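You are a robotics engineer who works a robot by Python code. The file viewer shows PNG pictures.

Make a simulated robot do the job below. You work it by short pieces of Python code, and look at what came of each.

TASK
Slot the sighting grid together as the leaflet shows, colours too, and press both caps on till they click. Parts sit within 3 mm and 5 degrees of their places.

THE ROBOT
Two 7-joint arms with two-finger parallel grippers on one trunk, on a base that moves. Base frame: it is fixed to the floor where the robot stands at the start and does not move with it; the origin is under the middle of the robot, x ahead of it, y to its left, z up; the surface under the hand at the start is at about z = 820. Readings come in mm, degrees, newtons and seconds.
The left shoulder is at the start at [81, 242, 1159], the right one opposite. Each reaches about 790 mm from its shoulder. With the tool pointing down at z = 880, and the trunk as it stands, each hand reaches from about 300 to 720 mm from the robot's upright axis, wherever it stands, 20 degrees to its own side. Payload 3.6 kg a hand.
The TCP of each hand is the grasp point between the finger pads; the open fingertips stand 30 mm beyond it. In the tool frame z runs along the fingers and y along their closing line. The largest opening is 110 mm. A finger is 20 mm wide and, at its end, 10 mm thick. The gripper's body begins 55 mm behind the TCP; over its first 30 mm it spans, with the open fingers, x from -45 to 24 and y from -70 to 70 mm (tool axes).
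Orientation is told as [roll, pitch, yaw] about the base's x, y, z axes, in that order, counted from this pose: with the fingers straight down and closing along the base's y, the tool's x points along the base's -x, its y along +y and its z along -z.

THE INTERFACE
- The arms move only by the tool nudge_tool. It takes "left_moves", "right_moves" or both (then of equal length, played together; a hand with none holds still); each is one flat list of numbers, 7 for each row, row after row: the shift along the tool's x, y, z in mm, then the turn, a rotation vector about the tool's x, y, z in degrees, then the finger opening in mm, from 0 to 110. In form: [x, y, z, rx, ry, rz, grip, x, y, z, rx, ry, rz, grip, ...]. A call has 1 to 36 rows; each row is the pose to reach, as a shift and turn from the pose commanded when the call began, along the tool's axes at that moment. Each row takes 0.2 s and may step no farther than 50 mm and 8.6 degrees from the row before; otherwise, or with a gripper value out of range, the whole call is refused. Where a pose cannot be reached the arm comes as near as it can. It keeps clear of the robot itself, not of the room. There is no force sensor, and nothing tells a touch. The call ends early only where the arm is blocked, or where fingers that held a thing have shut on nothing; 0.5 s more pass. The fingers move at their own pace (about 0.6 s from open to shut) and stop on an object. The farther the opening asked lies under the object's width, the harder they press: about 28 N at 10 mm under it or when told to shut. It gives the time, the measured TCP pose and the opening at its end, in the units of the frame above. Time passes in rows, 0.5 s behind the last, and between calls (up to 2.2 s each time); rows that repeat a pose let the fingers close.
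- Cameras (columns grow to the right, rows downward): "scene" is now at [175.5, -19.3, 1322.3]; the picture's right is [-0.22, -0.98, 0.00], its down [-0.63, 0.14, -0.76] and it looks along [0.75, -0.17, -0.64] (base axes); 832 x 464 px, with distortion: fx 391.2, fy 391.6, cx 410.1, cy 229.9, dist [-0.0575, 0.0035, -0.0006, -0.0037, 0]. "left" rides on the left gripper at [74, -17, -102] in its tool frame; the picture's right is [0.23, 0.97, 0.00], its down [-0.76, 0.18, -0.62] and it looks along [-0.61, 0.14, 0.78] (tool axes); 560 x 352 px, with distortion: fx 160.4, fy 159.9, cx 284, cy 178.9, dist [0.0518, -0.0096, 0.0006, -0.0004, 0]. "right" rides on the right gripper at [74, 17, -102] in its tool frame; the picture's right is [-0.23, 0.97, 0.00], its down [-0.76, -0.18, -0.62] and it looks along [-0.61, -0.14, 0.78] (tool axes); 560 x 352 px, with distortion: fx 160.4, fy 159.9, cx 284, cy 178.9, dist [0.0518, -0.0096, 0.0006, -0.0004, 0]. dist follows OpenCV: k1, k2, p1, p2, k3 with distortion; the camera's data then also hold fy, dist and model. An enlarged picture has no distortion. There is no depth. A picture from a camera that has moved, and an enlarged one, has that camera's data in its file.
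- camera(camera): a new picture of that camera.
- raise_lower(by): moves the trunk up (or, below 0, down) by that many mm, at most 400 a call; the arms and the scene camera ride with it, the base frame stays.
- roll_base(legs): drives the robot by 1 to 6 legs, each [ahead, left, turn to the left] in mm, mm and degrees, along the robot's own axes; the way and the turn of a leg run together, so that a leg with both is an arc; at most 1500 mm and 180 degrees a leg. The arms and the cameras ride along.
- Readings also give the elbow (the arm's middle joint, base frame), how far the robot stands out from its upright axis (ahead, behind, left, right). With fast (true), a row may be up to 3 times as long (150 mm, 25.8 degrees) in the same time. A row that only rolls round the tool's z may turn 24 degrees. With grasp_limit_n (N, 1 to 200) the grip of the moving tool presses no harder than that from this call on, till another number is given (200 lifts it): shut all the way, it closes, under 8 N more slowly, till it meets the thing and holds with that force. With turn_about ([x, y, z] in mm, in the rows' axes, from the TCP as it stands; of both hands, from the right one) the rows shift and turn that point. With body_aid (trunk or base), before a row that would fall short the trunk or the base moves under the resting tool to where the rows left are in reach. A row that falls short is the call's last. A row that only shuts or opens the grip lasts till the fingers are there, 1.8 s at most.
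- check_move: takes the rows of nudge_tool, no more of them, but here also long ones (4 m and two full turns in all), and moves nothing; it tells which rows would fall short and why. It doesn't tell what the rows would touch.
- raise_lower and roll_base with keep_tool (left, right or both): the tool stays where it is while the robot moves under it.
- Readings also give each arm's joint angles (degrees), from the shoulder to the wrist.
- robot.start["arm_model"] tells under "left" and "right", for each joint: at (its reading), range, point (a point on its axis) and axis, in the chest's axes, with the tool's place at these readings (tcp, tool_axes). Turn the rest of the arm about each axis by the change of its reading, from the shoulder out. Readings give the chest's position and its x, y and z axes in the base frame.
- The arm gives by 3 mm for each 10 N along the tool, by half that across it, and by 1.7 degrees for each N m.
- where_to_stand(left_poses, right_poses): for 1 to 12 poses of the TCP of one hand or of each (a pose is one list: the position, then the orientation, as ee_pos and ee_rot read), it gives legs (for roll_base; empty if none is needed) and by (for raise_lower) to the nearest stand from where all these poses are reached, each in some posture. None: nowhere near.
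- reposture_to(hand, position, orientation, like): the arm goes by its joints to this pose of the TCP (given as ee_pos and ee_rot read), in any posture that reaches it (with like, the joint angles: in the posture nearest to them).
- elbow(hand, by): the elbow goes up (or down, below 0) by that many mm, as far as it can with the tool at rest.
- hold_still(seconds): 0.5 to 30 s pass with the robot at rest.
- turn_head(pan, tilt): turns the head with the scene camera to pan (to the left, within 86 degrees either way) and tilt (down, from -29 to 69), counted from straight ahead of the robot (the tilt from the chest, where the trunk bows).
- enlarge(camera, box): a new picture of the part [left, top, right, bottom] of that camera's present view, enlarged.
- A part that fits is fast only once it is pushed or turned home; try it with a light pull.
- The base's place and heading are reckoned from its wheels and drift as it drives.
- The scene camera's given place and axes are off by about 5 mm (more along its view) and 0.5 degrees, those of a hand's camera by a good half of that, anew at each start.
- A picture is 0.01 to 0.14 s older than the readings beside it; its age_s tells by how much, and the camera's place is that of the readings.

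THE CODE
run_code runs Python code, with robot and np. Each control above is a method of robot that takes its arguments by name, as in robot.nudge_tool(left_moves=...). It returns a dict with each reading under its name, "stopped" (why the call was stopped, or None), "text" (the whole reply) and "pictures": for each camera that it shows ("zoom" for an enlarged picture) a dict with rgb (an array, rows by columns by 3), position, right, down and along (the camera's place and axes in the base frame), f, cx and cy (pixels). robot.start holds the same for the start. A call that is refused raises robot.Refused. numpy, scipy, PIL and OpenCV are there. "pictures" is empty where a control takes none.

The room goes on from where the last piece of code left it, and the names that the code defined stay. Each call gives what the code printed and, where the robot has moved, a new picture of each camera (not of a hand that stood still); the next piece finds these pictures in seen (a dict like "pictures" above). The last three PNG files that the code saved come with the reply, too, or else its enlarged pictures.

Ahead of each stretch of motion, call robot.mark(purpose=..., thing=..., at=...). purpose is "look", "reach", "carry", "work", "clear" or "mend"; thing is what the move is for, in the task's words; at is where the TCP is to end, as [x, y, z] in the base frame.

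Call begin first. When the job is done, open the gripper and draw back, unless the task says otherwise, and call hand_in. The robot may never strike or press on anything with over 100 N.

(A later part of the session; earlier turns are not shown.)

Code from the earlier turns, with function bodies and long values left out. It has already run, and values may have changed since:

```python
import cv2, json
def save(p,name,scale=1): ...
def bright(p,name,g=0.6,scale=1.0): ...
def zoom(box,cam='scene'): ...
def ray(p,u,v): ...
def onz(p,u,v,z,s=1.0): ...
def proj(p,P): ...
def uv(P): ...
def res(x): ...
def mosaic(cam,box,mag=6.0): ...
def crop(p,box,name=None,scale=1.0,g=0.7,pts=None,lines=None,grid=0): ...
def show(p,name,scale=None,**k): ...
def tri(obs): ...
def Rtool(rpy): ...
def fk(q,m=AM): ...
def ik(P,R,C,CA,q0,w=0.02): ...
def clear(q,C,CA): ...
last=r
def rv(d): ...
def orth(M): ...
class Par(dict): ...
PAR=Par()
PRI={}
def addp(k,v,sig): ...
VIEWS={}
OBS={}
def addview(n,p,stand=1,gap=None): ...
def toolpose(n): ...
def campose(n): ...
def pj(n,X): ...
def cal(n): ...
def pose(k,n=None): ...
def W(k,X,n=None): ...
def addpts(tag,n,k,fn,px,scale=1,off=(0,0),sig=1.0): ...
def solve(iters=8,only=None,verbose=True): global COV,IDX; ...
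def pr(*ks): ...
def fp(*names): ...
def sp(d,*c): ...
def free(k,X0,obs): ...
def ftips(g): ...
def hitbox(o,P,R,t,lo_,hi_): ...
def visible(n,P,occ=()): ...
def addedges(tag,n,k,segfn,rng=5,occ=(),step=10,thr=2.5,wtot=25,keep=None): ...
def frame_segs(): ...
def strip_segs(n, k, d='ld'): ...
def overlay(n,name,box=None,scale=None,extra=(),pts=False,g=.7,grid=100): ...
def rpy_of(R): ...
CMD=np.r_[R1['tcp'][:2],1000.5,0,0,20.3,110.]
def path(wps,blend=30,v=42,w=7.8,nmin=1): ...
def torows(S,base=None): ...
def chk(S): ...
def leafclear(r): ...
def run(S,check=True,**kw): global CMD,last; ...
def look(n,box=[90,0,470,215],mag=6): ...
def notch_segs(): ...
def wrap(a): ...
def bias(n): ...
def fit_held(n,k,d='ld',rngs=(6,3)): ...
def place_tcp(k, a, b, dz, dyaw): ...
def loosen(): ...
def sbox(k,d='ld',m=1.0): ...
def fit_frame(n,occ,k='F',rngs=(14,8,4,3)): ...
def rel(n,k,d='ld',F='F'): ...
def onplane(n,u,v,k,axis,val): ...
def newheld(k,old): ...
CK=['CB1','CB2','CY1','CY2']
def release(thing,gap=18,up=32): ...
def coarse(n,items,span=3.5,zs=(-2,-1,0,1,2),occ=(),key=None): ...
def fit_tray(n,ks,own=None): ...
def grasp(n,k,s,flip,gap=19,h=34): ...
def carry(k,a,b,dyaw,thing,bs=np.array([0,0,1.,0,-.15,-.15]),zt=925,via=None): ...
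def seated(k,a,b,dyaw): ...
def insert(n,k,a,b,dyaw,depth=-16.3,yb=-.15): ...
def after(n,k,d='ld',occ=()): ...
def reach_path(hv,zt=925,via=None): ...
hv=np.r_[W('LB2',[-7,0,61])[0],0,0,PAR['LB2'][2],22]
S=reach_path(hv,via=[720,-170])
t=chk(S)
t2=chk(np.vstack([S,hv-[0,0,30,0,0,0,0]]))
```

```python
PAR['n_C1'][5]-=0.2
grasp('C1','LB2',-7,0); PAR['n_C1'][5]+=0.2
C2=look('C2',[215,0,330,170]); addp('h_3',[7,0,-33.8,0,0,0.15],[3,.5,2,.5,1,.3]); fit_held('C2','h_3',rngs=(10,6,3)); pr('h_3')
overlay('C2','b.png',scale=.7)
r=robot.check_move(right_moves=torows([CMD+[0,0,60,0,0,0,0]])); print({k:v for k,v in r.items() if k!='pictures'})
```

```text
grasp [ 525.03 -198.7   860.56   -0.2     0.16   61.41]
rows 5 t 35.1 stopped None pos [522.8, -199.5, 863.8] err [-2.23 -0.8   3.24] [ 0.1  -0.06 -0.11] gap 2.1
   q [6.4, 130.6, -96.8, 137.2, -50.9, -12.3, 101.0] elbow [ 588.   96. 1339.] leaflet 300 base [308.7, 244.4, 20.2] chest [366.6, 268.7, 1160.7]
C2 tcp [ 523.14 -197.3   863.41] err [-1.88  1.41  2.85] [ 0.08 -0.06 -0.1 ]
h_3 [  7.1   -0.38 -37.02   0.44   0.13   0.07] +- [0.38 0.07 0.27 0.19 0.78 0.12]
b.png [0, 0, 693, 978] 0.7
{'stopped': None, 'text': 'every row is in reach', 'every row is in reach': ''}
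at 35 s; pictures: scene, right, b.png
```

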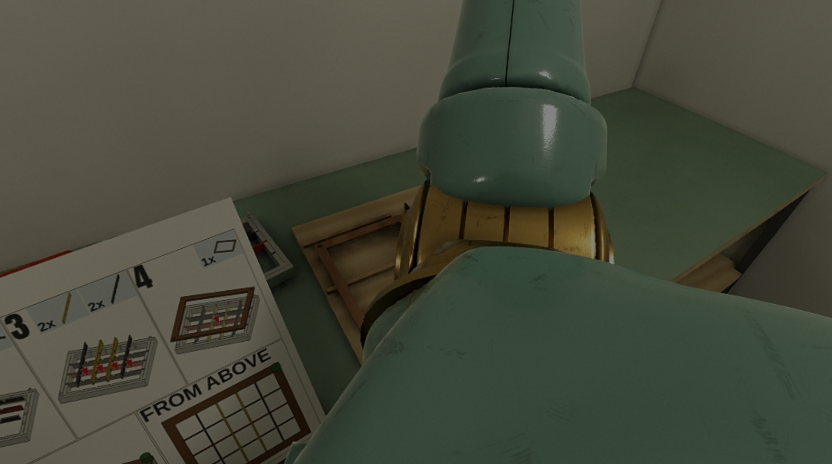

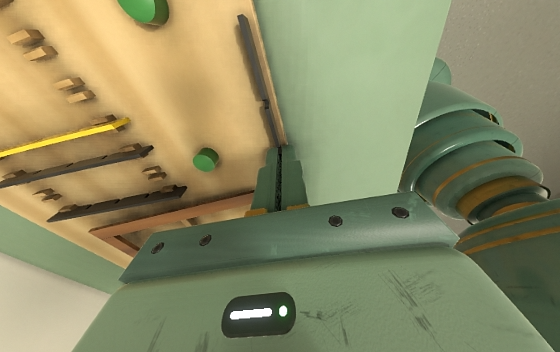

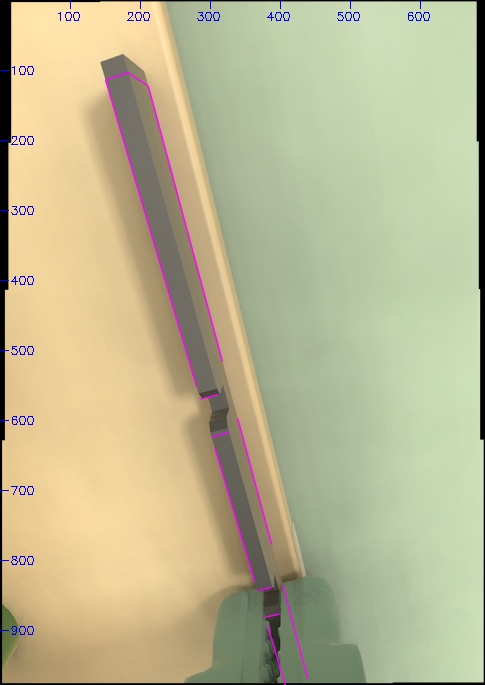

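```python
def coarse_held(n,k,d='ld'):
    p=VIEWS[n]; im=cv2.GaussianBlur(p['rgb'].astype(np.float32),(0,0),1.8); gx=cv2.Sobel(im,-1,1,0)/8; gy=cv2.Sobel(im,-1,0,1)/8
    H,Wd=im.shape[:2]; v0=PRI[k][0].copy(); L,T,Hh=PAR[d]; best=(-1,0)
    X=np.array([[-L/2,y,Hh] for y in np.linspace(-1,1,7)]+[[-L/2,T/2,z] for z in np.linspace(3,13,7)])
    for dx in np.arange(-4,4,.05):
        PAR[k]=v0+[dx,0,0,0,0,0]; q=np.round(pj(n,W(k,X,n))).astype(int); u=np.clip(q[:,0],0,Wd-1);v=np.clip(q[:,1],0,H-1)
        s=np.sqrt(np.linalg.norm(gy[v,u],axis=1)).mean()*(v.min()>15)
        if s>best[0]: best=(s,dx)
    PAR[k]=v0+[best[1],0,0,0,0,0]; print('held shift',best)
coarse_held('C2','h_3'); fit_held('C2','h_3',rngs=(6,4,3)); pr('h_3'); overlay('C2','b.png',scale=.7)
def sim(S,q=None,every=3):
    C=np.array(last['chest position']);CA=np.array(last['chest axes']).T; q=np.array(last['right_joint angles'] if q is None else q,float); cm=1e9
    for i,s in enumerate(S):
        q,e=ik(s[:3],Rtool(s[3:6]),C,CA,q); c,el=clear(q,C,CA); cm=min(cm,c)
        if i%every==every-1 or i==len(S)-1: print('  ',i,q.round(0),round(e,1),'clear',round(c),'elbow',uv(el).round(0))
    return q
T=place_tcp('h_3',-36,0,7,90)
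S=path([np.r_[CMD[:2],925,CMD[3:]],np.r_[720,-170,925,(CMD[3:6]+T[3:])/2,0],np.r_[T[:2],925,T[3:],0],np.r_[T,0]],blend=[30,150,25])
print(chk(S)); sim(S)
print('replay of the way here'); sim(S[::-1][1:-2],q=[65.8, 63.3, -55.7, 83.7, -141.5, 112.0, 108.8]);
```

```text
held shift (np.float32(4.7970133), np.float64(-1.20000000000001))
h_3 [  5.78  -0.02 -34.18   0.05  -0.11   0.11] +- [0.06 0.07 0.27 0.12 0.24 0.05]
b.png [0, 0, 693, 978] 0.7
every row is in reach
   2 [   1.  144.  -90.  139. -114.  -12.  169.] 6.8 clear 300 elbow [ 571.  150. 1390.]
   5 [ 20. 136. -66. 131. -77.  33. 121.] 0.0 clear 235 elbow [ 549.   84. 1363.]
   8 [  3. 127. -35. 119. -78.  46. 129.] 0.0 clear 157 elbow [ 614.  122. 1330.]
   11 [-25. 131.  -2. 104. -72.  53. 129.] 0.0 clear 132 elbow [ 662.  207. 1307.]
   14 [-42. 135.   9.  93. -67.  50. 129.] 0.0 clear 135 elbow [ 683.  260. 1274.]
replay of the way here
   2 [  60.   78.  -52.  104. -134.  111.  118.] 0.0 clear 132 elbow [ 668.  119. 1115.]
   5 [  58.  105.  -64.  119. -114.   86.  125.] 0.0 clear 157 elbow [ 600.   31. 1204.]
   8 [  63.  128.  -82.  131. -106.   69.  120.] 0.0 clear 235 elbow [ 501.  -14. 1262.]
   11 [ 12. 144. -91. 139. -20.   6.  64.] 7.1 clear 300 elbow [ 539.  115. 1393.]
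at 35 s; pictures: scene, b.png
```

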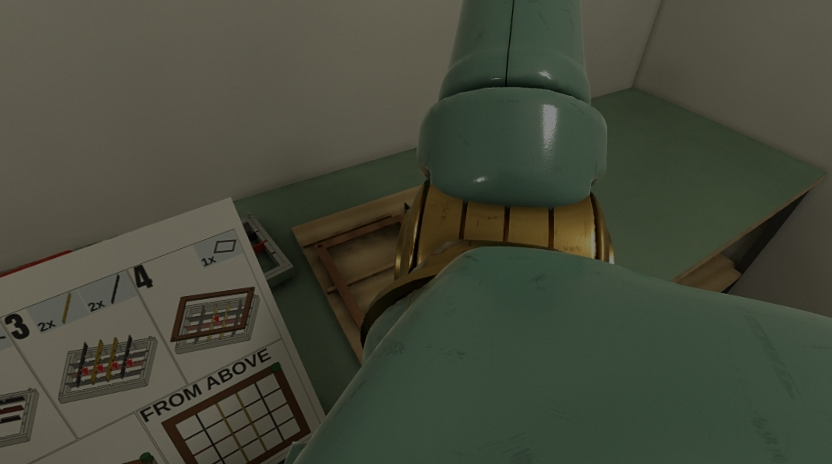

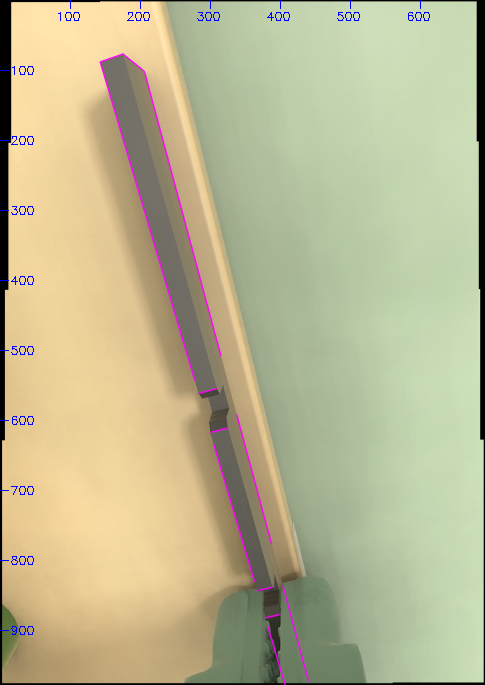

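```python
T=place_tcp('h_3',-36,0,8,90); T[3]=0; T-=np.array([-.7,-.3,2,0,0,-.1])
robot.mark(purpose='carry',thing='black long strip',at=(T[:3]-[0,0,24]).round(0).tolist())
S=path([np.r_[CMD[:2],902,CMD[3:]],np.r_[720,-170,925,(CMD[3:6]+T[3:])/2,0],np.r_[T[:2],925,T[3:],0],np.r_[T,0]],blend=[18,150,25],v=36)
run(S)
def hover(n,k,d='ld',occ=(),extra=()):
    look(n,[80,0,460,215]); oc=[sbox(k,d)]+list(occ); coarse(n,[('F',frame_segs())],occ=oc)
    fit_frame(n,oc,rngs=(5,3)); fit_held(n,k,d,rngs=(4,3)); solve(verbose=[n]); pr('F',k,'n_'+n); rel(n,k,d); print('bias',bias(n))
    overlay(n,'a.png',extra=[(e,strip_segs(n,e,'ld' if 'L' in e else 'cd')()+(notch_segs() if 'L' in e else [])) for e in extra])
hover('C3','h_3',extra=['P_L1','P_L2'])
```

```text
rows 17 t 38.9 stopped None pos [914.0, 8.4, 884.6] err [0.57 2.25 0.95] [ 0.   -0.01 -0.02] gap 2.1
   q [-42.3, 134.2, 10.2, 93.7, -69.7, 50.7, 130.3] elbow [ 688.  254. 1270.] leaflet 134 base [308.6, 244.4, 20.2] chest [366.7, 268.9, 1161.6]
C3 tcp [913.25   7.46 885.25] err [-0.18  1.31  1.6 ] [-0.01 -0.15  0.05]
coarse (np.float64(3.764899663288395), array([ 0.  ,  0.75, -1.  ]))
{('C3', 'Fe'): (582, 0.16), ('C3', 'h_3e'): (125, 0.21), ('C3', 'h_3n'): (11, 0.87)}
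F [948.75  -0.67 -19.09] +- [0.22 0.25 0.05]
h_3 [  5.76  -0.03 -34.18   0.03  -0.09   0.09] +- [0.25 0.1  0.59 0.12 0.21 0.06]
n_C3 [-0.17  0.52 -0.48 -0.    0.04  0.03] +- [0.18 0.17 0.19 0.05 0.05 0.04]
ends in frame [-36.22 -94.08   6.82] [-36.84  98.66   7.2 ] centre [-36.53   2.29   7.01]
bias [-0.35  1.83  1.12  0.02 -0.13  0.08]
a.png [0, 0, 2213, 1247] 0.6326
at 39 s; pictures: scene, right, a.png
```

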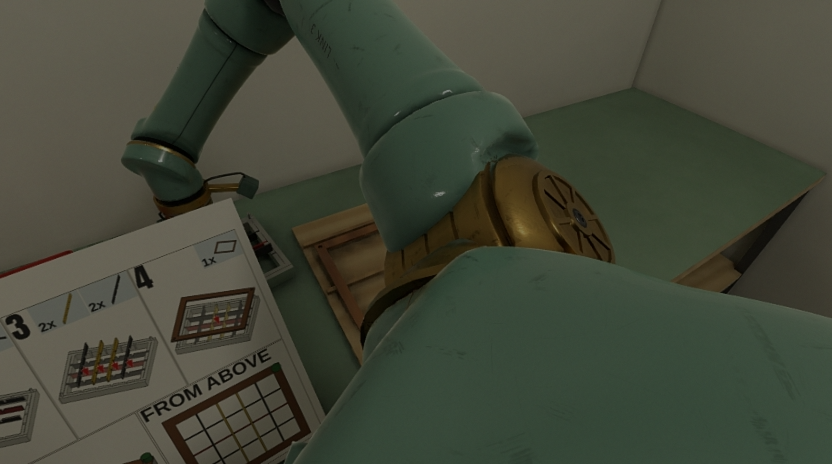

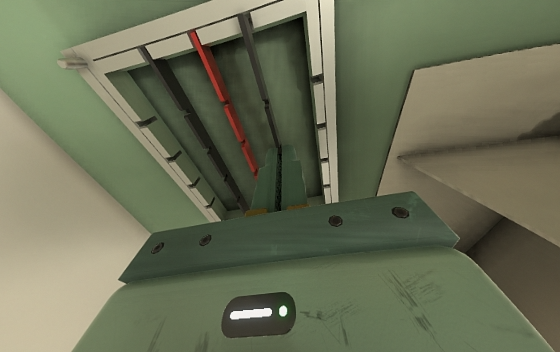

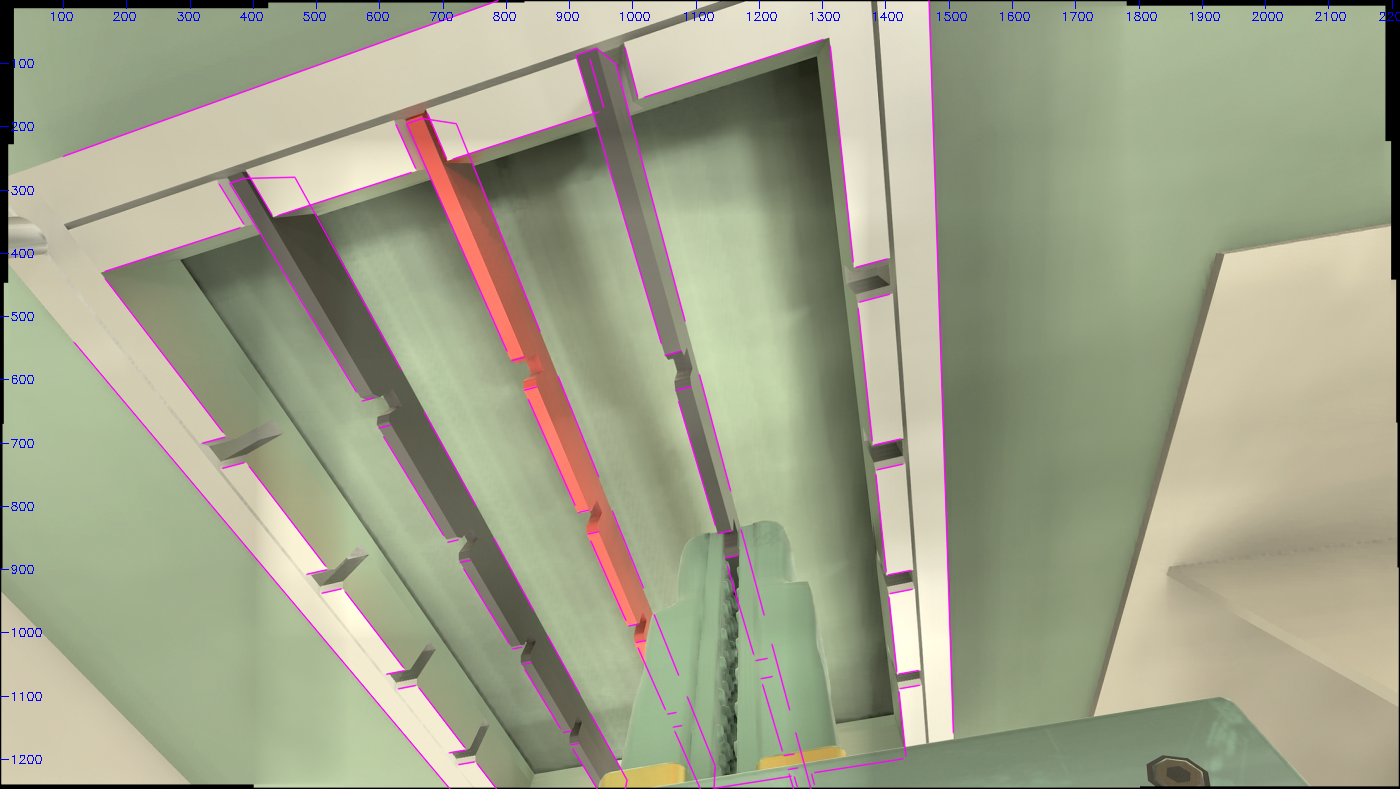

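```python
def approach(n,k,a,b,dyaw,dz=2.2,yb=-.1):
    bs=bias(n); bs[5]=(bs[5]+yb)/2; T=place_tcp(k,a,b,dz,dyaw)-bs; T[3]=-bs[3]; T[5]=CMD[5]+wrap(T[5]-CMD[5])
    return run(np.array([np.r_[CMD[:6]+(T-CMD[:6])*s,CMD[6]] for s in(.6,1)]))
def seat(n,k,a,b,dyaw,depth=-16.3,gain=.8):
    bs=bias(n); T=place_tcp(k,a,b,depth,dyaw)-bs; T[3]=-bs[3]; T[5]=CMD[5]+wrap(T[5]-CMD[5]); d=T-CMD[:6]; print('shift',d)
    return run(np.array([np.r_[CMD[:6]+d*np.array([gain,gain,s,gain,gain,gain]),CMD[6]] for s in(.05,.18,.38,.62,.85,1)]))
approach('C3','h_3',-36,0,90); hover('C4','h_3')
```

```text
rows 2 t 39.6 stopped None pos [912.6, 6.3, 880.9] err [-0.55  2.4   2.05] [ 0.02 -0.23  0.18] gap 2.1
   q [-42.8, 133.9, 10.0, 93.6, -69.7, 50.1, 130.1] elbow [ 686.  255. 1268.] leaflet 133 base [308.7, 244.4, 20.2] chest [366.5, 268.6, 1161.6]
C4 tcp [912.34   6.29 881.44] err [-0.81  2.4   2.59] [-0.1  -0.23  0.2 ]
coarse (np.float64(3.7259276315916834), array([ 0.  , -1.25, -1.  ]))
{('C4', 'Fe'): (579, 0.17), ('C4', 'h_3e'): (127, 0.24), ('C4', 'h_3n'): (11, 0.81)}
F [948.7   -0.46 -19.08] +- [0.21 0.24 0.04]
h_3 [  5.69  -0.03 -34.11   0.04  -0.1    0.1 ] +- [0.25 0.1  0.58 0.11 0.19 0.06]
n_C4 [ 0.03 -1.1  -0.53  0.    0.06  0.  ] +- [0.17 0.16 0.17 0.05 0.05 0.03]
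ends in frame [-35.77 -97.24   2.88] [-36.5   95.54   3.18] centre [-36.13  -0.85   3.03]
bias [-0.79  1.3   2.07 -0.04 -0.21  0.21]
a.png [0, 0, 2213, 1247] 0.6326
at 40 s; pictures: scene, right, a.png
```

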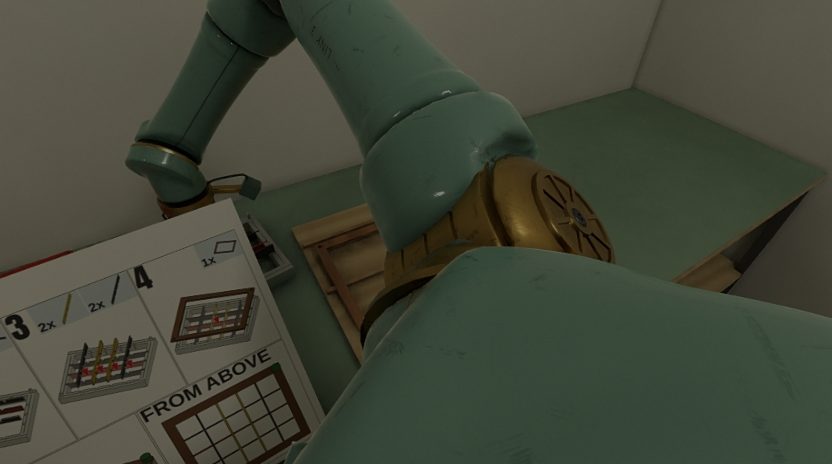

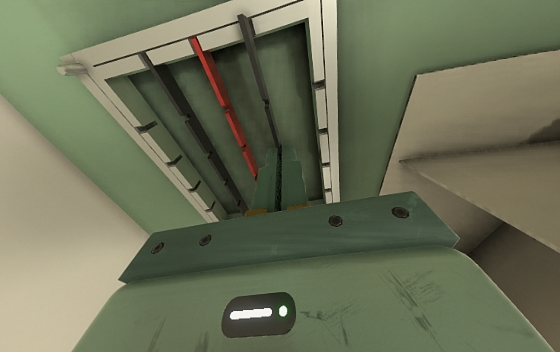

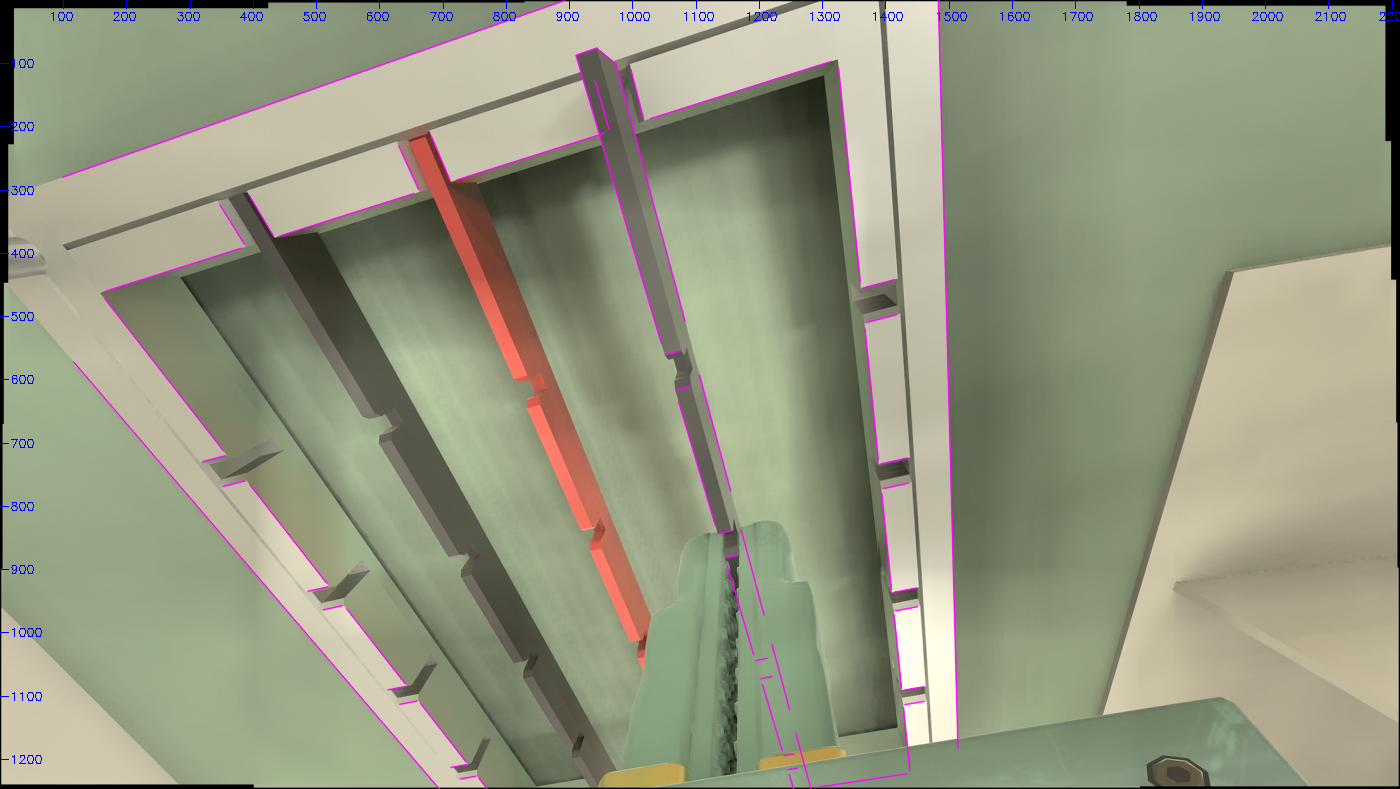

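```python
seat('C4','h_3',-36,0,90); after('C5','h_3')
```

```text
shift [  0.42   0.81 -19.32   0.07   0.09  -0.22]
rows 6 t 41.1 stopped None pos [912.6, 5.4, 861.0] err [-0.88  0.86  1.47] [-0.13 -0.2   0.05] gap 2.1
   q [-46.4, 134.2, 10.9, 92.4, -69.5, 47.7, 131.5] elbow [ 690.  263. 1260.] leaflet 128 base [308.7, 244.4, 20.2] chest [366.6, 268.8, 1161.6]
C5 tcp [911.92   6.31 861.2 ] err [-1.57  1.77  1.67] [ 0.   -0.22  0.04]
coarse (np.float64(3.7344112700385854), array([ 0.25, -0.75,  1.  ]))
{('C5', 'Fe'): (452, 0.2), ('C5', 'h_3be'): (115, 0.29), ('C5', 'h_3bn'): (11, 0.74)}
h_3 [  5.69  -0.03 -34.11   0.04  -0.1    0.1 ] +- 
h_3b [  5.38  -0.04 -34.22  -0.04   0.53   0.12] +- [0.08 0.07 0.27 0.12 0.27 0.06]
n_C5 [ 0.31 -0.76  0.66 -0.07  0.   -0.02] +- [0.04 0.03 0.07 0.05 0.04 0.02]
ends in frame [-36.6  -97.33 -15.02] [-36.17  95.44 -17.27] centre [-36.38  -0.94 -16.15]
[-1.26  1.01  2.33 -0.02 -0.16  0.02]
a.png [0, 0, 1827, 1247] 0.7663
at 41 s; pictures: scene, right, a.png
```

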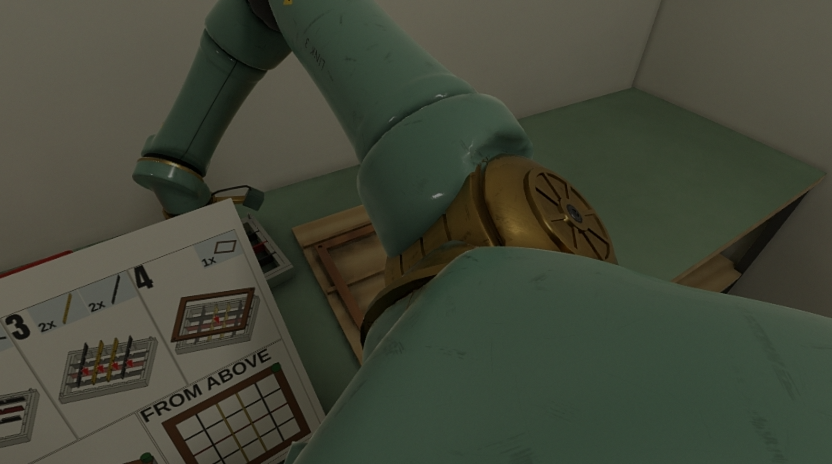

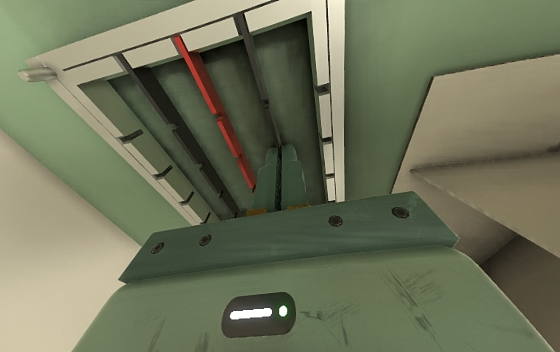

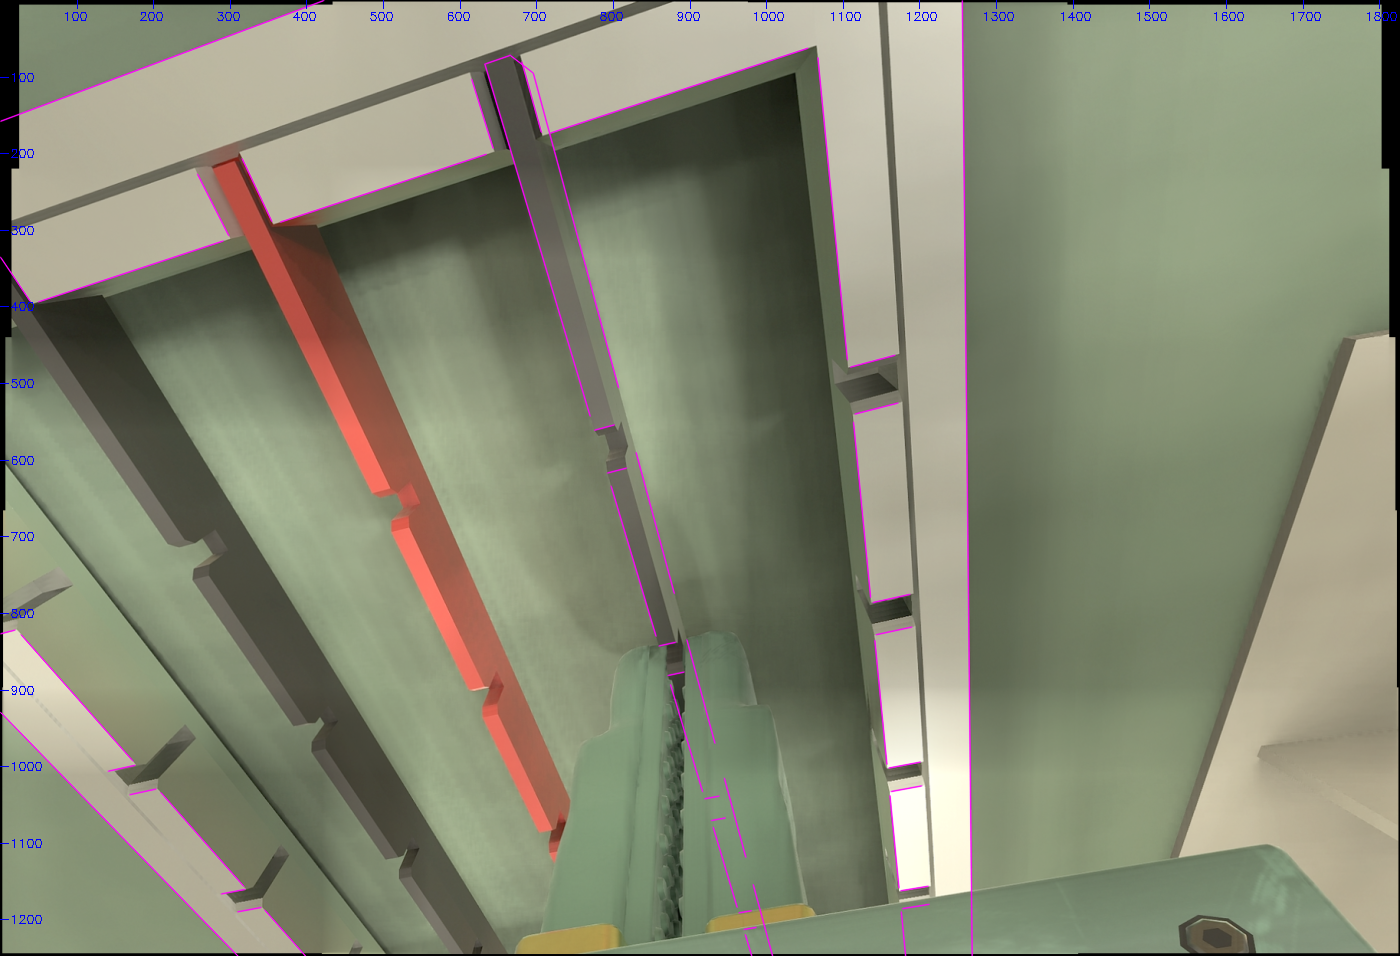

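```python
seated('P_L3',-36,0,90)
RF,tF=pose('F')
Rc_,tc_=pose('CB1'); print('wood corner from CB1',(PAR['wNR']-tc_)@Rc_,(onz(cal('A1'),988,389,847,.6323)-tc_)@Rc_)
def release(thing,gap=18,up=32,pre=None):
    robot.mark(purpose='clear',thing=thing,at=(CMD[:3]+[0,0,up]).round(0).tolist())
    c0=CMD.copy(); S=[]
    if pre is not None: c0[:3]+=pre; S=[c0]
    c=np.r_[c0[:6],gap]; S+=[c]+[c+np.array([0,0,up*s,0,0,0,0]) for s in(.15,.5,1)]
    return run(np.array(S))
release('black long strip',gap=17,pre=RF@[.2,.7,-.3])
hv=np.r_[W('CB1',[18,0,60])[0]+[1,0,0],0,0,PAR['CB1'][2]+180,17]
S=reach_path(hv); sim(S,every=5); t2=chk(np.vstack([S,hv-[0,0,30,0,0,0,0]])); print(t2)
if t2.startswith('every row'):
    robot.mark(purpose='reach',thing='black cross strip',at=(hv[:3]-[0,0,27]).round(0).tolist())
    run(S)
    D1=look('D1',[20,0,440,240]); fit_tray('D1',CK); pr('CB1','n_D1'); print(bias('D1')); overlay('D1','a.png')
```

```text
wood corner from CB1 [-162.97   20.1     3.91] [48.28 21.56 17.96]
rows 5 t 42.7 stopped None pos [913.4, 3.9, 892.1] err [-0.5  -1.24  0.87] [-0.13 -0.2   0.05] gap 17.2
   q [-40.7, 134.2, 9.1, 94.0, -69.1, 51.5, 129.5] elbow [ 681.  251. 1280.] leaflet 137 base [308.6, 244.4, 20.2] chest [366.5, 268.6, 1161.6]
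   4 [-13. 123. -14. 106. -78.  56.  98.] 0.0 clear 157 elbow [ 649.  150. 1300.]
   9 [ 20. 125. -57. 109. -72.  49.  37.] 0.0 clear 267 elbow [ 585.   72. 1318.]
   13 [ 30. 122. -75. 102. -70.  45.   7.] 0.0 clear 301 elbow [ 573.   43. 1293.]
every row is in reach
rows 14 t 45.8 stopped None pos [714.0, -283.5, 889.3] err [0.12 0.93 0.26] [0.1  0.1  0.04] gap 17.2
   q [30.2, 122.0, -75.6, 103.2, -70.2, 45.1, 7.9] elbow [ 572.   39. 1295.] leaflet 301 base [308.6, 244.4, 20.2] chest [366.2, 268.6, 1161.7]
D1 tcp [ 712.8  -283.76  889.97] err [-1.08  0.67  0.94] [0.02 0.1  0.03]
coarse (np.float64(2.7321244209160174), array([0.25, 0.5 , 0.  ]))
{('D1', 'CB1e'): (84, 0.99), ('D1', 'CB2e'): (110, 0.47), ('D1', 'CY1e'): (116, 0.75), ('D1', 'CY2e'): (40, 0.27)}
CB1 [ 696.97 -275.97  -28.6 ] +- [0.22 0.24 0.07]
n_D1 [ 0.17  0.32  0.    0.02 -0.   -0.03] +- [0.24 0.19 0.22 0.06 0.06 0.05]
[-0.91  0.99  0.94  0.    0.09  0.  ]
a.png [0, 0, 2422, 1396] 0.578
at 46 s; pictures: scene, right, a.png
```

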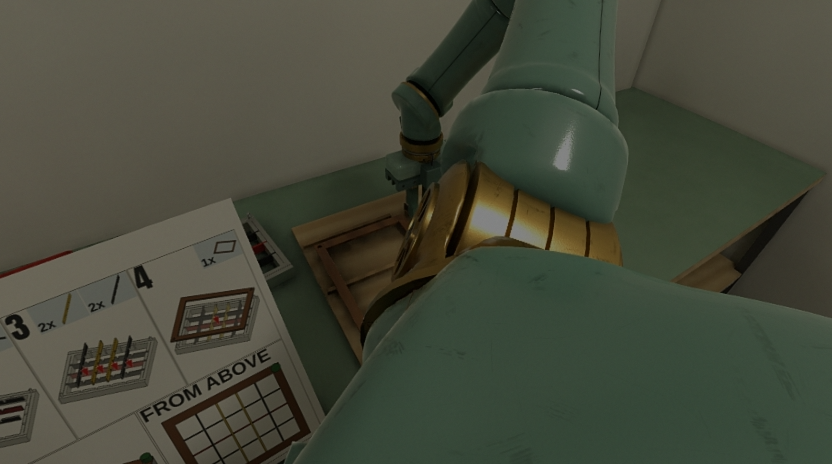

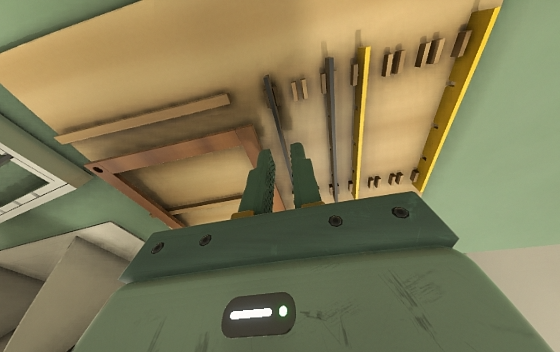

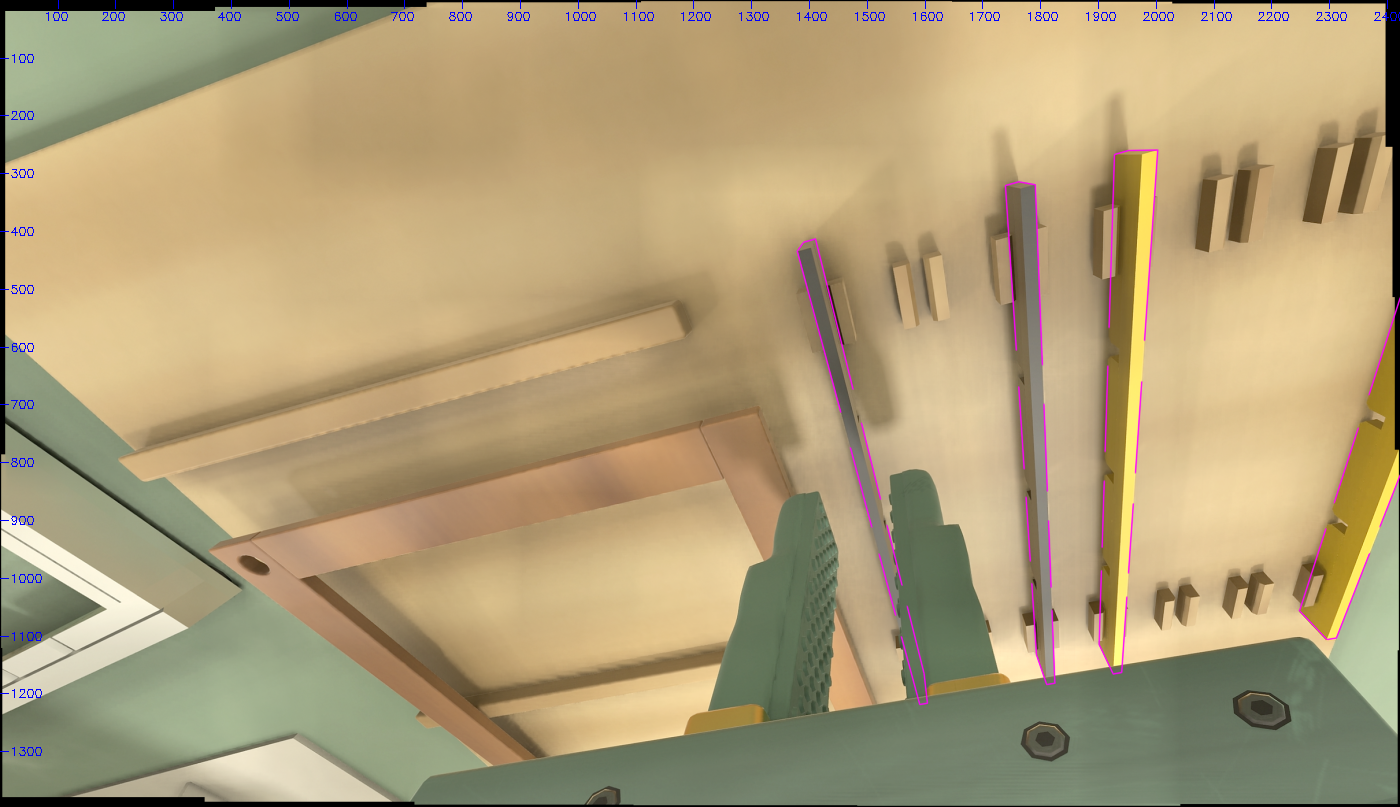

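```python
def ontool(n,u,v,axis,val):
    o,d=ray(cal(n),u,v); R,t=toolpose(n); o=(o-t)@R; d=d@R; return o+d*(val-o[axis])/d[axis]
print('finger',[ontool('D1',u/.578,v/.578,0,10.5) for u,v in [(891,474),(930,476),(941,522),(959,526),(776,515),(770,556),(750,568)]])
addp('wd',[72,90,88,106,4],[2,2,2,2,2]); addp('hole',[80,98,4],[1,1,2])
hf,hn=PAR['holeF'],PAR['holeN']; print(hf,hn,np.linalg.norm(hf-hn))
# wooden frame axes: x short, y long, origin at the middle of its top face; holes at (+80,-98) and (-80,+98)
addp('WF',np.r_[(hf+hn)/2,-4.2,0,61.7],[10,10,10,3,3,3])
def wp_(*c): 
    def fn():
        ai,bi,ao,bo,h=PAR['wd']; q=PAR['hole']
        return [[sa*dict(i=ai,o=ao,h=q[0])[k],sb*dict(i=bi,o=bo,h=q[1])[k],-h*z] for k,sa,sb,z in c]
    return fn
addpts('WF','S0t','WF',wp_(('h',1,-1,0),('h',-1,1,0),('o',1,1,0),('o',-1,1,0),('o',-1,-1,0),('o',1,-1,0),('i',1,1,0),('i',-1,1,0),('o',-1,1,1)),[343,156,655,651,121,564,676,679,791,216,328,142,187,536,634,627,675,686],.9156,sig=1.5)
addpts('WF','D1','WF',wp_(('h',1,-1,0),('i',-1,-1,0),('i',1,-1,0)),[255,565,724,478,301,579],.578,sig=2)
addpts('WF','R1','WF',wp_(('h',1,-1,0),('i',1,-1,0)),[735.5,183.5,731,139],.6323,sig=2)
solve(only=['WF','wd','hole'],verbose=False); pr('WF','wd','hole')
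def wood_segs(n,k):
    R,t=pose(k,n); o=(campose(n)[1]-t)@R; ai,bi,ao,bo,h=PAR['wd']
    z={('oa',s):o[0]*s>ao for s in(1,-1)}; z.update({('ob',s):o[1]*s>bo for s in(1,-1)}); z.update({('ia',s):o[0]*s<ai for s in(1,-1)}); z.update({('ib',s):o[1]*s<bi for s in(1,-1)})
    def fn():
        ai,bi,ao,bo,h=PAR['wd']; S=[]
        for s in(1,-1):
            for key,x,l in(('oa',ao,bo-2),('ia',ai,bi-8)):
                e=np.linspace(-l,l,5); S+=[[[s*x,a,-h*z[key,s]],[s*x,b,-h*z[key,s]]] for a,b in zip(e,e[1:])]
            for key,y,l in(('ob',bo,ao-2),('ib',bi,ai-8)):
                e=np.linspace(-l,l,5); S+=[[[a,s*y,-h*z[key,s]],[b,s*y,-h*z[key,s]]] for a,b in zip(e,e[1:])]
        return S
    return fn
def circ(c,r,z=0,m=16):
    a=np.linspace(0,2*np.pi,m+1); P=np.stack([c[0]+r*np.cos(a),c[1]+r*np.sin(a),0*a+z],1); return list(np.stack([P[:-1],P[1:]],1))
for rng in(4,3):
    for n in('S0t','D1','R1','A1'): addedges('WFe',n,'WF',wood_segs(n,'WF'),rng,wtot=12,step=16)
    solve(only=['WF','wd','hole'],verbose=rng==3)
pr('WF','wd','hole')
print('edge from CB1',(W('WF',[[-88,-106,0],[-88,-50,0]])-tc_)@Rc_)
overlay('R1','b.png',[800,0,1500,420],extra=[('WF',circ([80,-98],4))]); overlay('S0t','c.png',[100,120,900,780]);
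```

```text
finger [array([10.5 ,  9.83, 29.37]), array([10.5 , 19.26, 23.85]), array([10.5 , 19.59,  2.27]), array([10.5 , 23.02, -0.65]), array([ 10.5 , -19.56,  20.77]), array([ 10.5 , -18.59,   2.55]), array([ 10.5 , -22.74,  -0.65])]
[ 821.4  -127.74  849.2 ] [ 573.63 -176.63  834.91] 252.95563388917054
WF [ 697.72 -152.27  840.74   -4.28    0.04   61.9 ] +- [0.45 0.15 0.54 0.32 0.16 0.09]
wd [ 71.94  89.38  87.9  105.43   3.52] +- [0.2  0.46 0.25 0.51 0.78]
hole [79.86 97.38  4.  ] +- [0.26 0.5  2.  ]
{('S0t', 'WF'): (18, 0.62), ('D1', 'WF'): (6, 1.87), ('R1', 'WF'): (4, 0.79), ('S0t', 'WFe'): (193, 1.45), ('D1', 'WFe'): (152, 1.17), ('R1', 'WFe'): (79, 1.21), ('A1', 'WFe'): (74, 1.51)}
WF [ 697.97 -152.38  840.93   -4.49    0.16   61.78] +- [0.15 0.06 0.18 0.11 0.06 0.03]
wd [ 72.1   89.52  87.97 105.27   4.31] +- [0.07 0.15 0.05 0.15 0.15]
hole [79.97 97.14  4.  ] +- [0.23 0.26 2.  ]
edge from CB1 [[47.93 21.54 20.44]
 [-7.9  21.12 16.06]]
b.png [800, 0, 1500, 420] 2.0
c.png [100, 120, 900, 780] 1.6667
at 46 s; pictures: b.png, c.png
```

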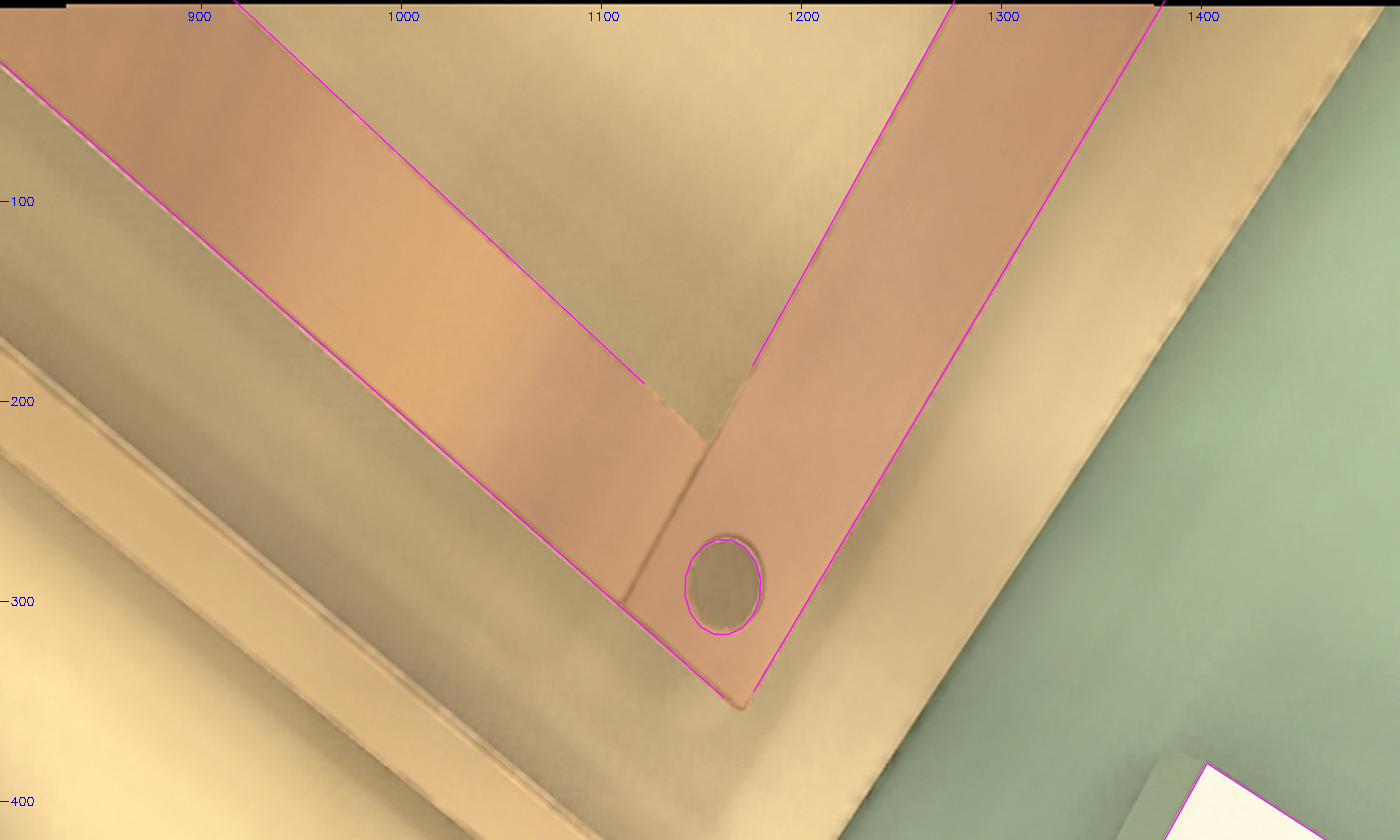

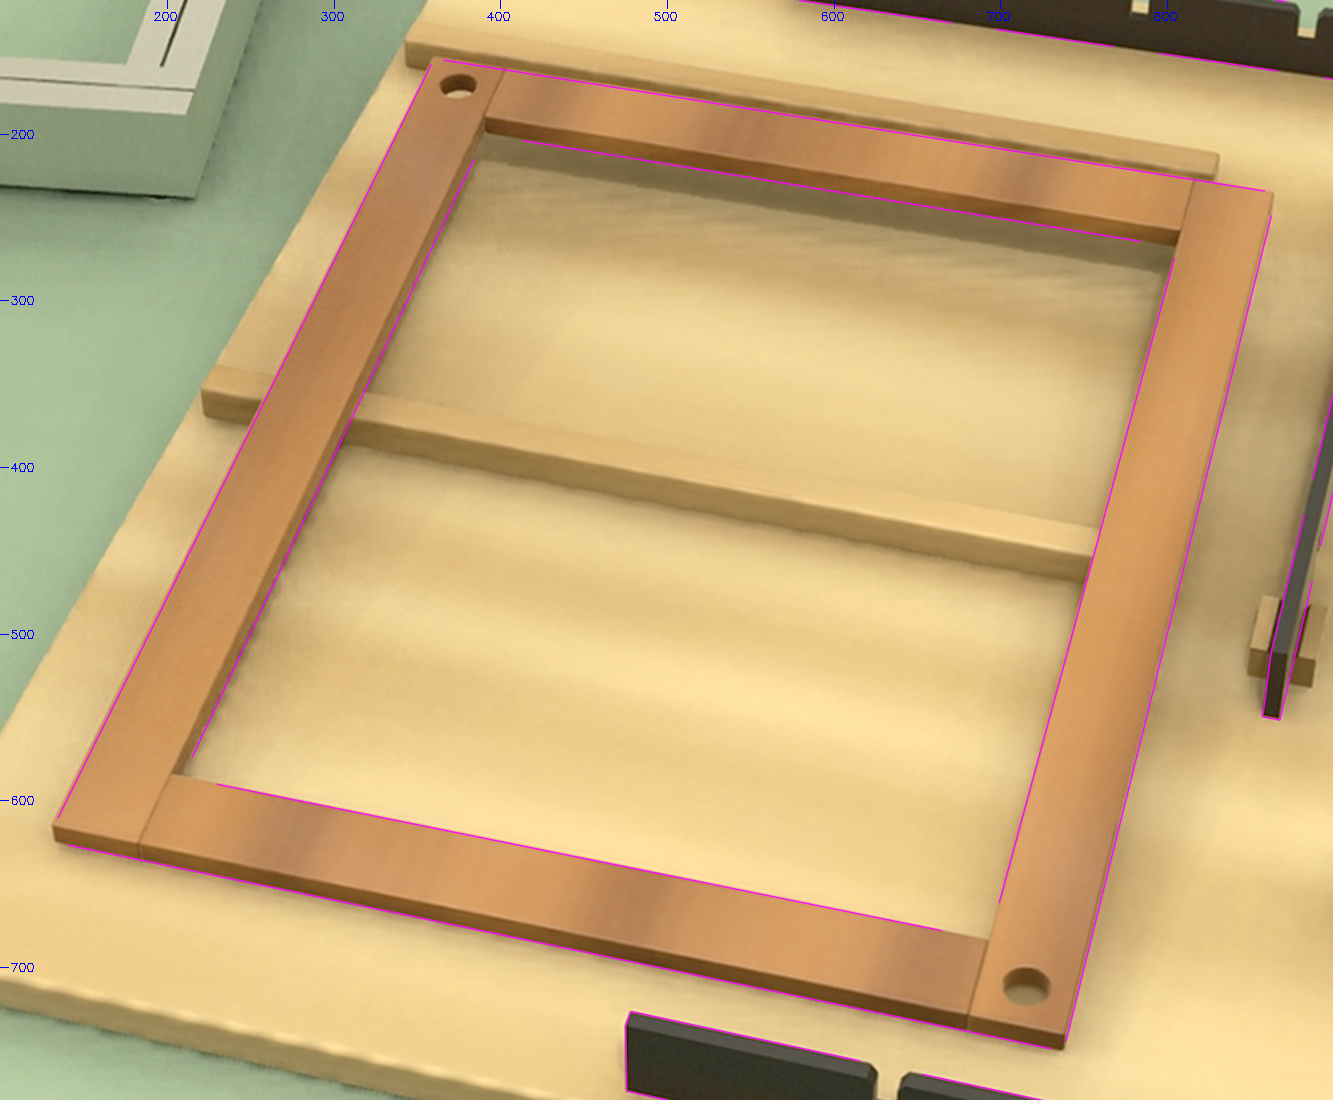

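```python
grasp('D1','CB1',18,180,gap=13)
D2=look('D2',[225,30,330,170]); addp('h_4',[18,0,-34,0,0,0.12],[3,.3,1.5,.3,.4,.1]); coarse_held('D2','h_4','cd'); fit_held('D2','h_4','cd',rngs=(4,3)); pr('h_4')
overlay('D2','b.png',scale=.8)
del OBS[('D2','h_4e')]
T=place_tcp('h_4',0,54,7,180)
S=path([np.r_[CMD[:2],925,CMD[3:]],np.r_[T[:2],925,T[3:],0],np.r_[T,0],np.r_[T,0]-[0,0,23,0,0,0,0]]); sim(S,every=5); print(chk(S))
```

```text
grasp [ 713.69 -285.58  862.22   -0.     -0.09  151.4 ]
rows 5 t 47.4 stopped None pos [713.6, -286.4, 863.6] err [-0.09 -0.82  1.38] [ 0.1   0.09 -0.1 ] gap 2.2
   q [29.3, 118.4, -77.0, 101.3, -70.8, 42.1, 9.5] elbow [ 584.   42. 1277.] leaflet 301 base [308.6, 244.4, 20.2] chest [366.4, 268.5, 1161.6]
D2 tcp [ 711.99 -285.61  863.85] err [-1.69 -0.03  1.63] [ 0.01  0.13 -0.08]
held shift (np.float32(1.9148924), np.float64(0.19999999999998508))
h_4 [ 18.21   0.23 -34.17   0.13  -0.03   0.08] +- [0.15 0.15 1.1  0.2  0.35 0.07]
b.png [0, 0, 634, 817] 0.8
   4 [ 19. 120. -50. 107. -80.  56.  22.] 0.0 clear 246 elbow [ 597.   70. 1298.]
   9 [-33. 125.   9.  93. -77.  63.  34.] 0.0 clear 169 elbow [ 677.  200. 1274.]
   14 [-60. 141.  24.  70. -64.  59.  29.] 0.0 clear 142 elbow [ 694.  319. 1219.]
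every row is in reach
at 47 s; pictures: scene, right, b.png
```

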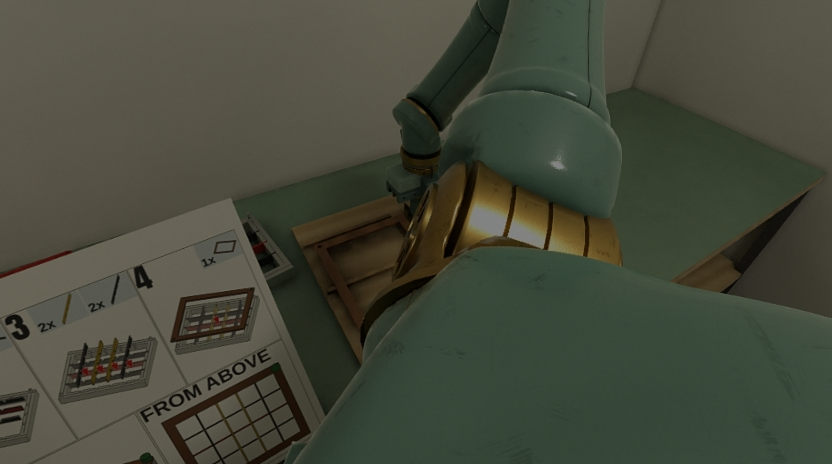

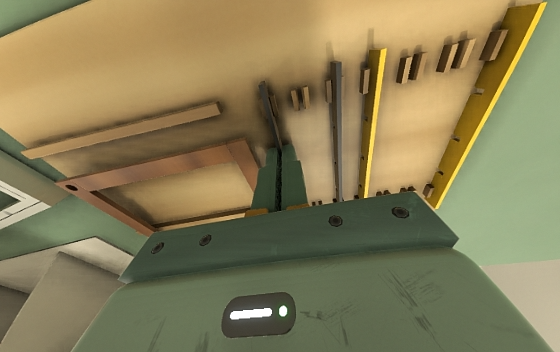

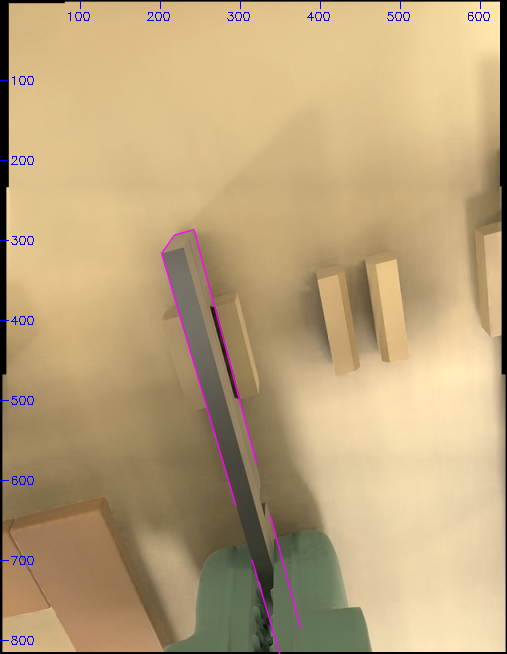

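```python
def cross_end():
    L,T,Hh=PAR['cd']; return [[[-L/2,-T/2,Hh],[-L/2,T/2,Hh]],[[-L/2,T/2,Hh],[-20,T/2,Hh]]]
def fit_held(n,k,d='ld',rngs=(6,3)):
    for rng in rngs:
        addedges(k+'e',n,k,strip_segs(n,k,d),rng,step=10 if d=='ld' else 6)
        addedges(k+'n',n,k,notch_segs if d=='ld' else cross_end,rng if d=='ld' else min(rng,3),step=4,thr=1.5,wtot=8)
        solve(only=[k],verbose=False)
PRI['h_4']=(np.array([18,-.03,-34.2,0.04,0,0.12]),np.array([3,.12,.6,.2,.2,.06]))
def carry(k,a,b,dyaw,thing,bs=np.array([-.8,1.,1.8,0,0,0]),zt=920,dz=6):
    T=place_tcp(k,a,b,dz,dyaw); T[3]=0; T=T-bs; print('to',T)
    robot.mark(purpose='carry',thing=thing,at=(T[:3]-[0,0,16+dz]).round(0).tolist())
    return run(path([np.r_[CMD[:2],zt,CMD[3:]],np.r_[T[:2],zt,T[3:],0],np.r_[T,0]],blend=[26,22]))
carry('h_4',0,54,180,'black cross strip')
PL=['P_L1','P_L2','P_L3']
hover('D3','h_4','cd',extra=PL)
```

```text
to [984.35  43.63 882.27   0.     0.03 160.84]
rows 15 t 51.2 stopped None pos [983.2, 42.8, 883.3] err [-1.15 -0.83  1.03] [ 0.2  -0.33 -0.04] gap 2.2
   q [-58.6, 137.8, 29.4, 71.3, -72.2, 65.4, 30.8] elbow [ 698.  302. 1222.] leaflet 150 base [308.7, 244.4, 20.2] chest [366.8, 268.8, 1160.8]
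D3 tcp [983.59  43.73 883.31] err [-0.76  0.1   1.04] [ 0.15 -0.38 -0.12]
coarse (np.float64(3.8715302557654585), array([ 0.  , -0.25,  1.  ]))
{('D3', 'Fe'): (480, 0.21), ('D3', 'h_4e'): (95, 0.42), ('D3', 'h_4n'): (101, 0.11)}
F [948.63  -0.55 -19.08] +- [0.15 0.18 0.04]
h_4 [ 18.36   0.06 -34.52   0.    -0.03   0.09] +- [0.21 0.09 0.52 0.12 0.18 0.05]
n_D3 [-0.13 -0.26  0.65 -0.02 -0.02 -0.05] +- [0.23 0.18 0.16 0.06 0.05 0.03]
ends in frame [78.28 52.69  5.1 ] [-78.34  53.14   6.07] centre [-0.03 52.91  5.59]
bias [-0.89 -0.16  1.69  0.16 -0.36 -0.17]
a.png [0, 0, 2213, 1247] 0.6326
at 51 s; pictures: scene, right, a.png
```

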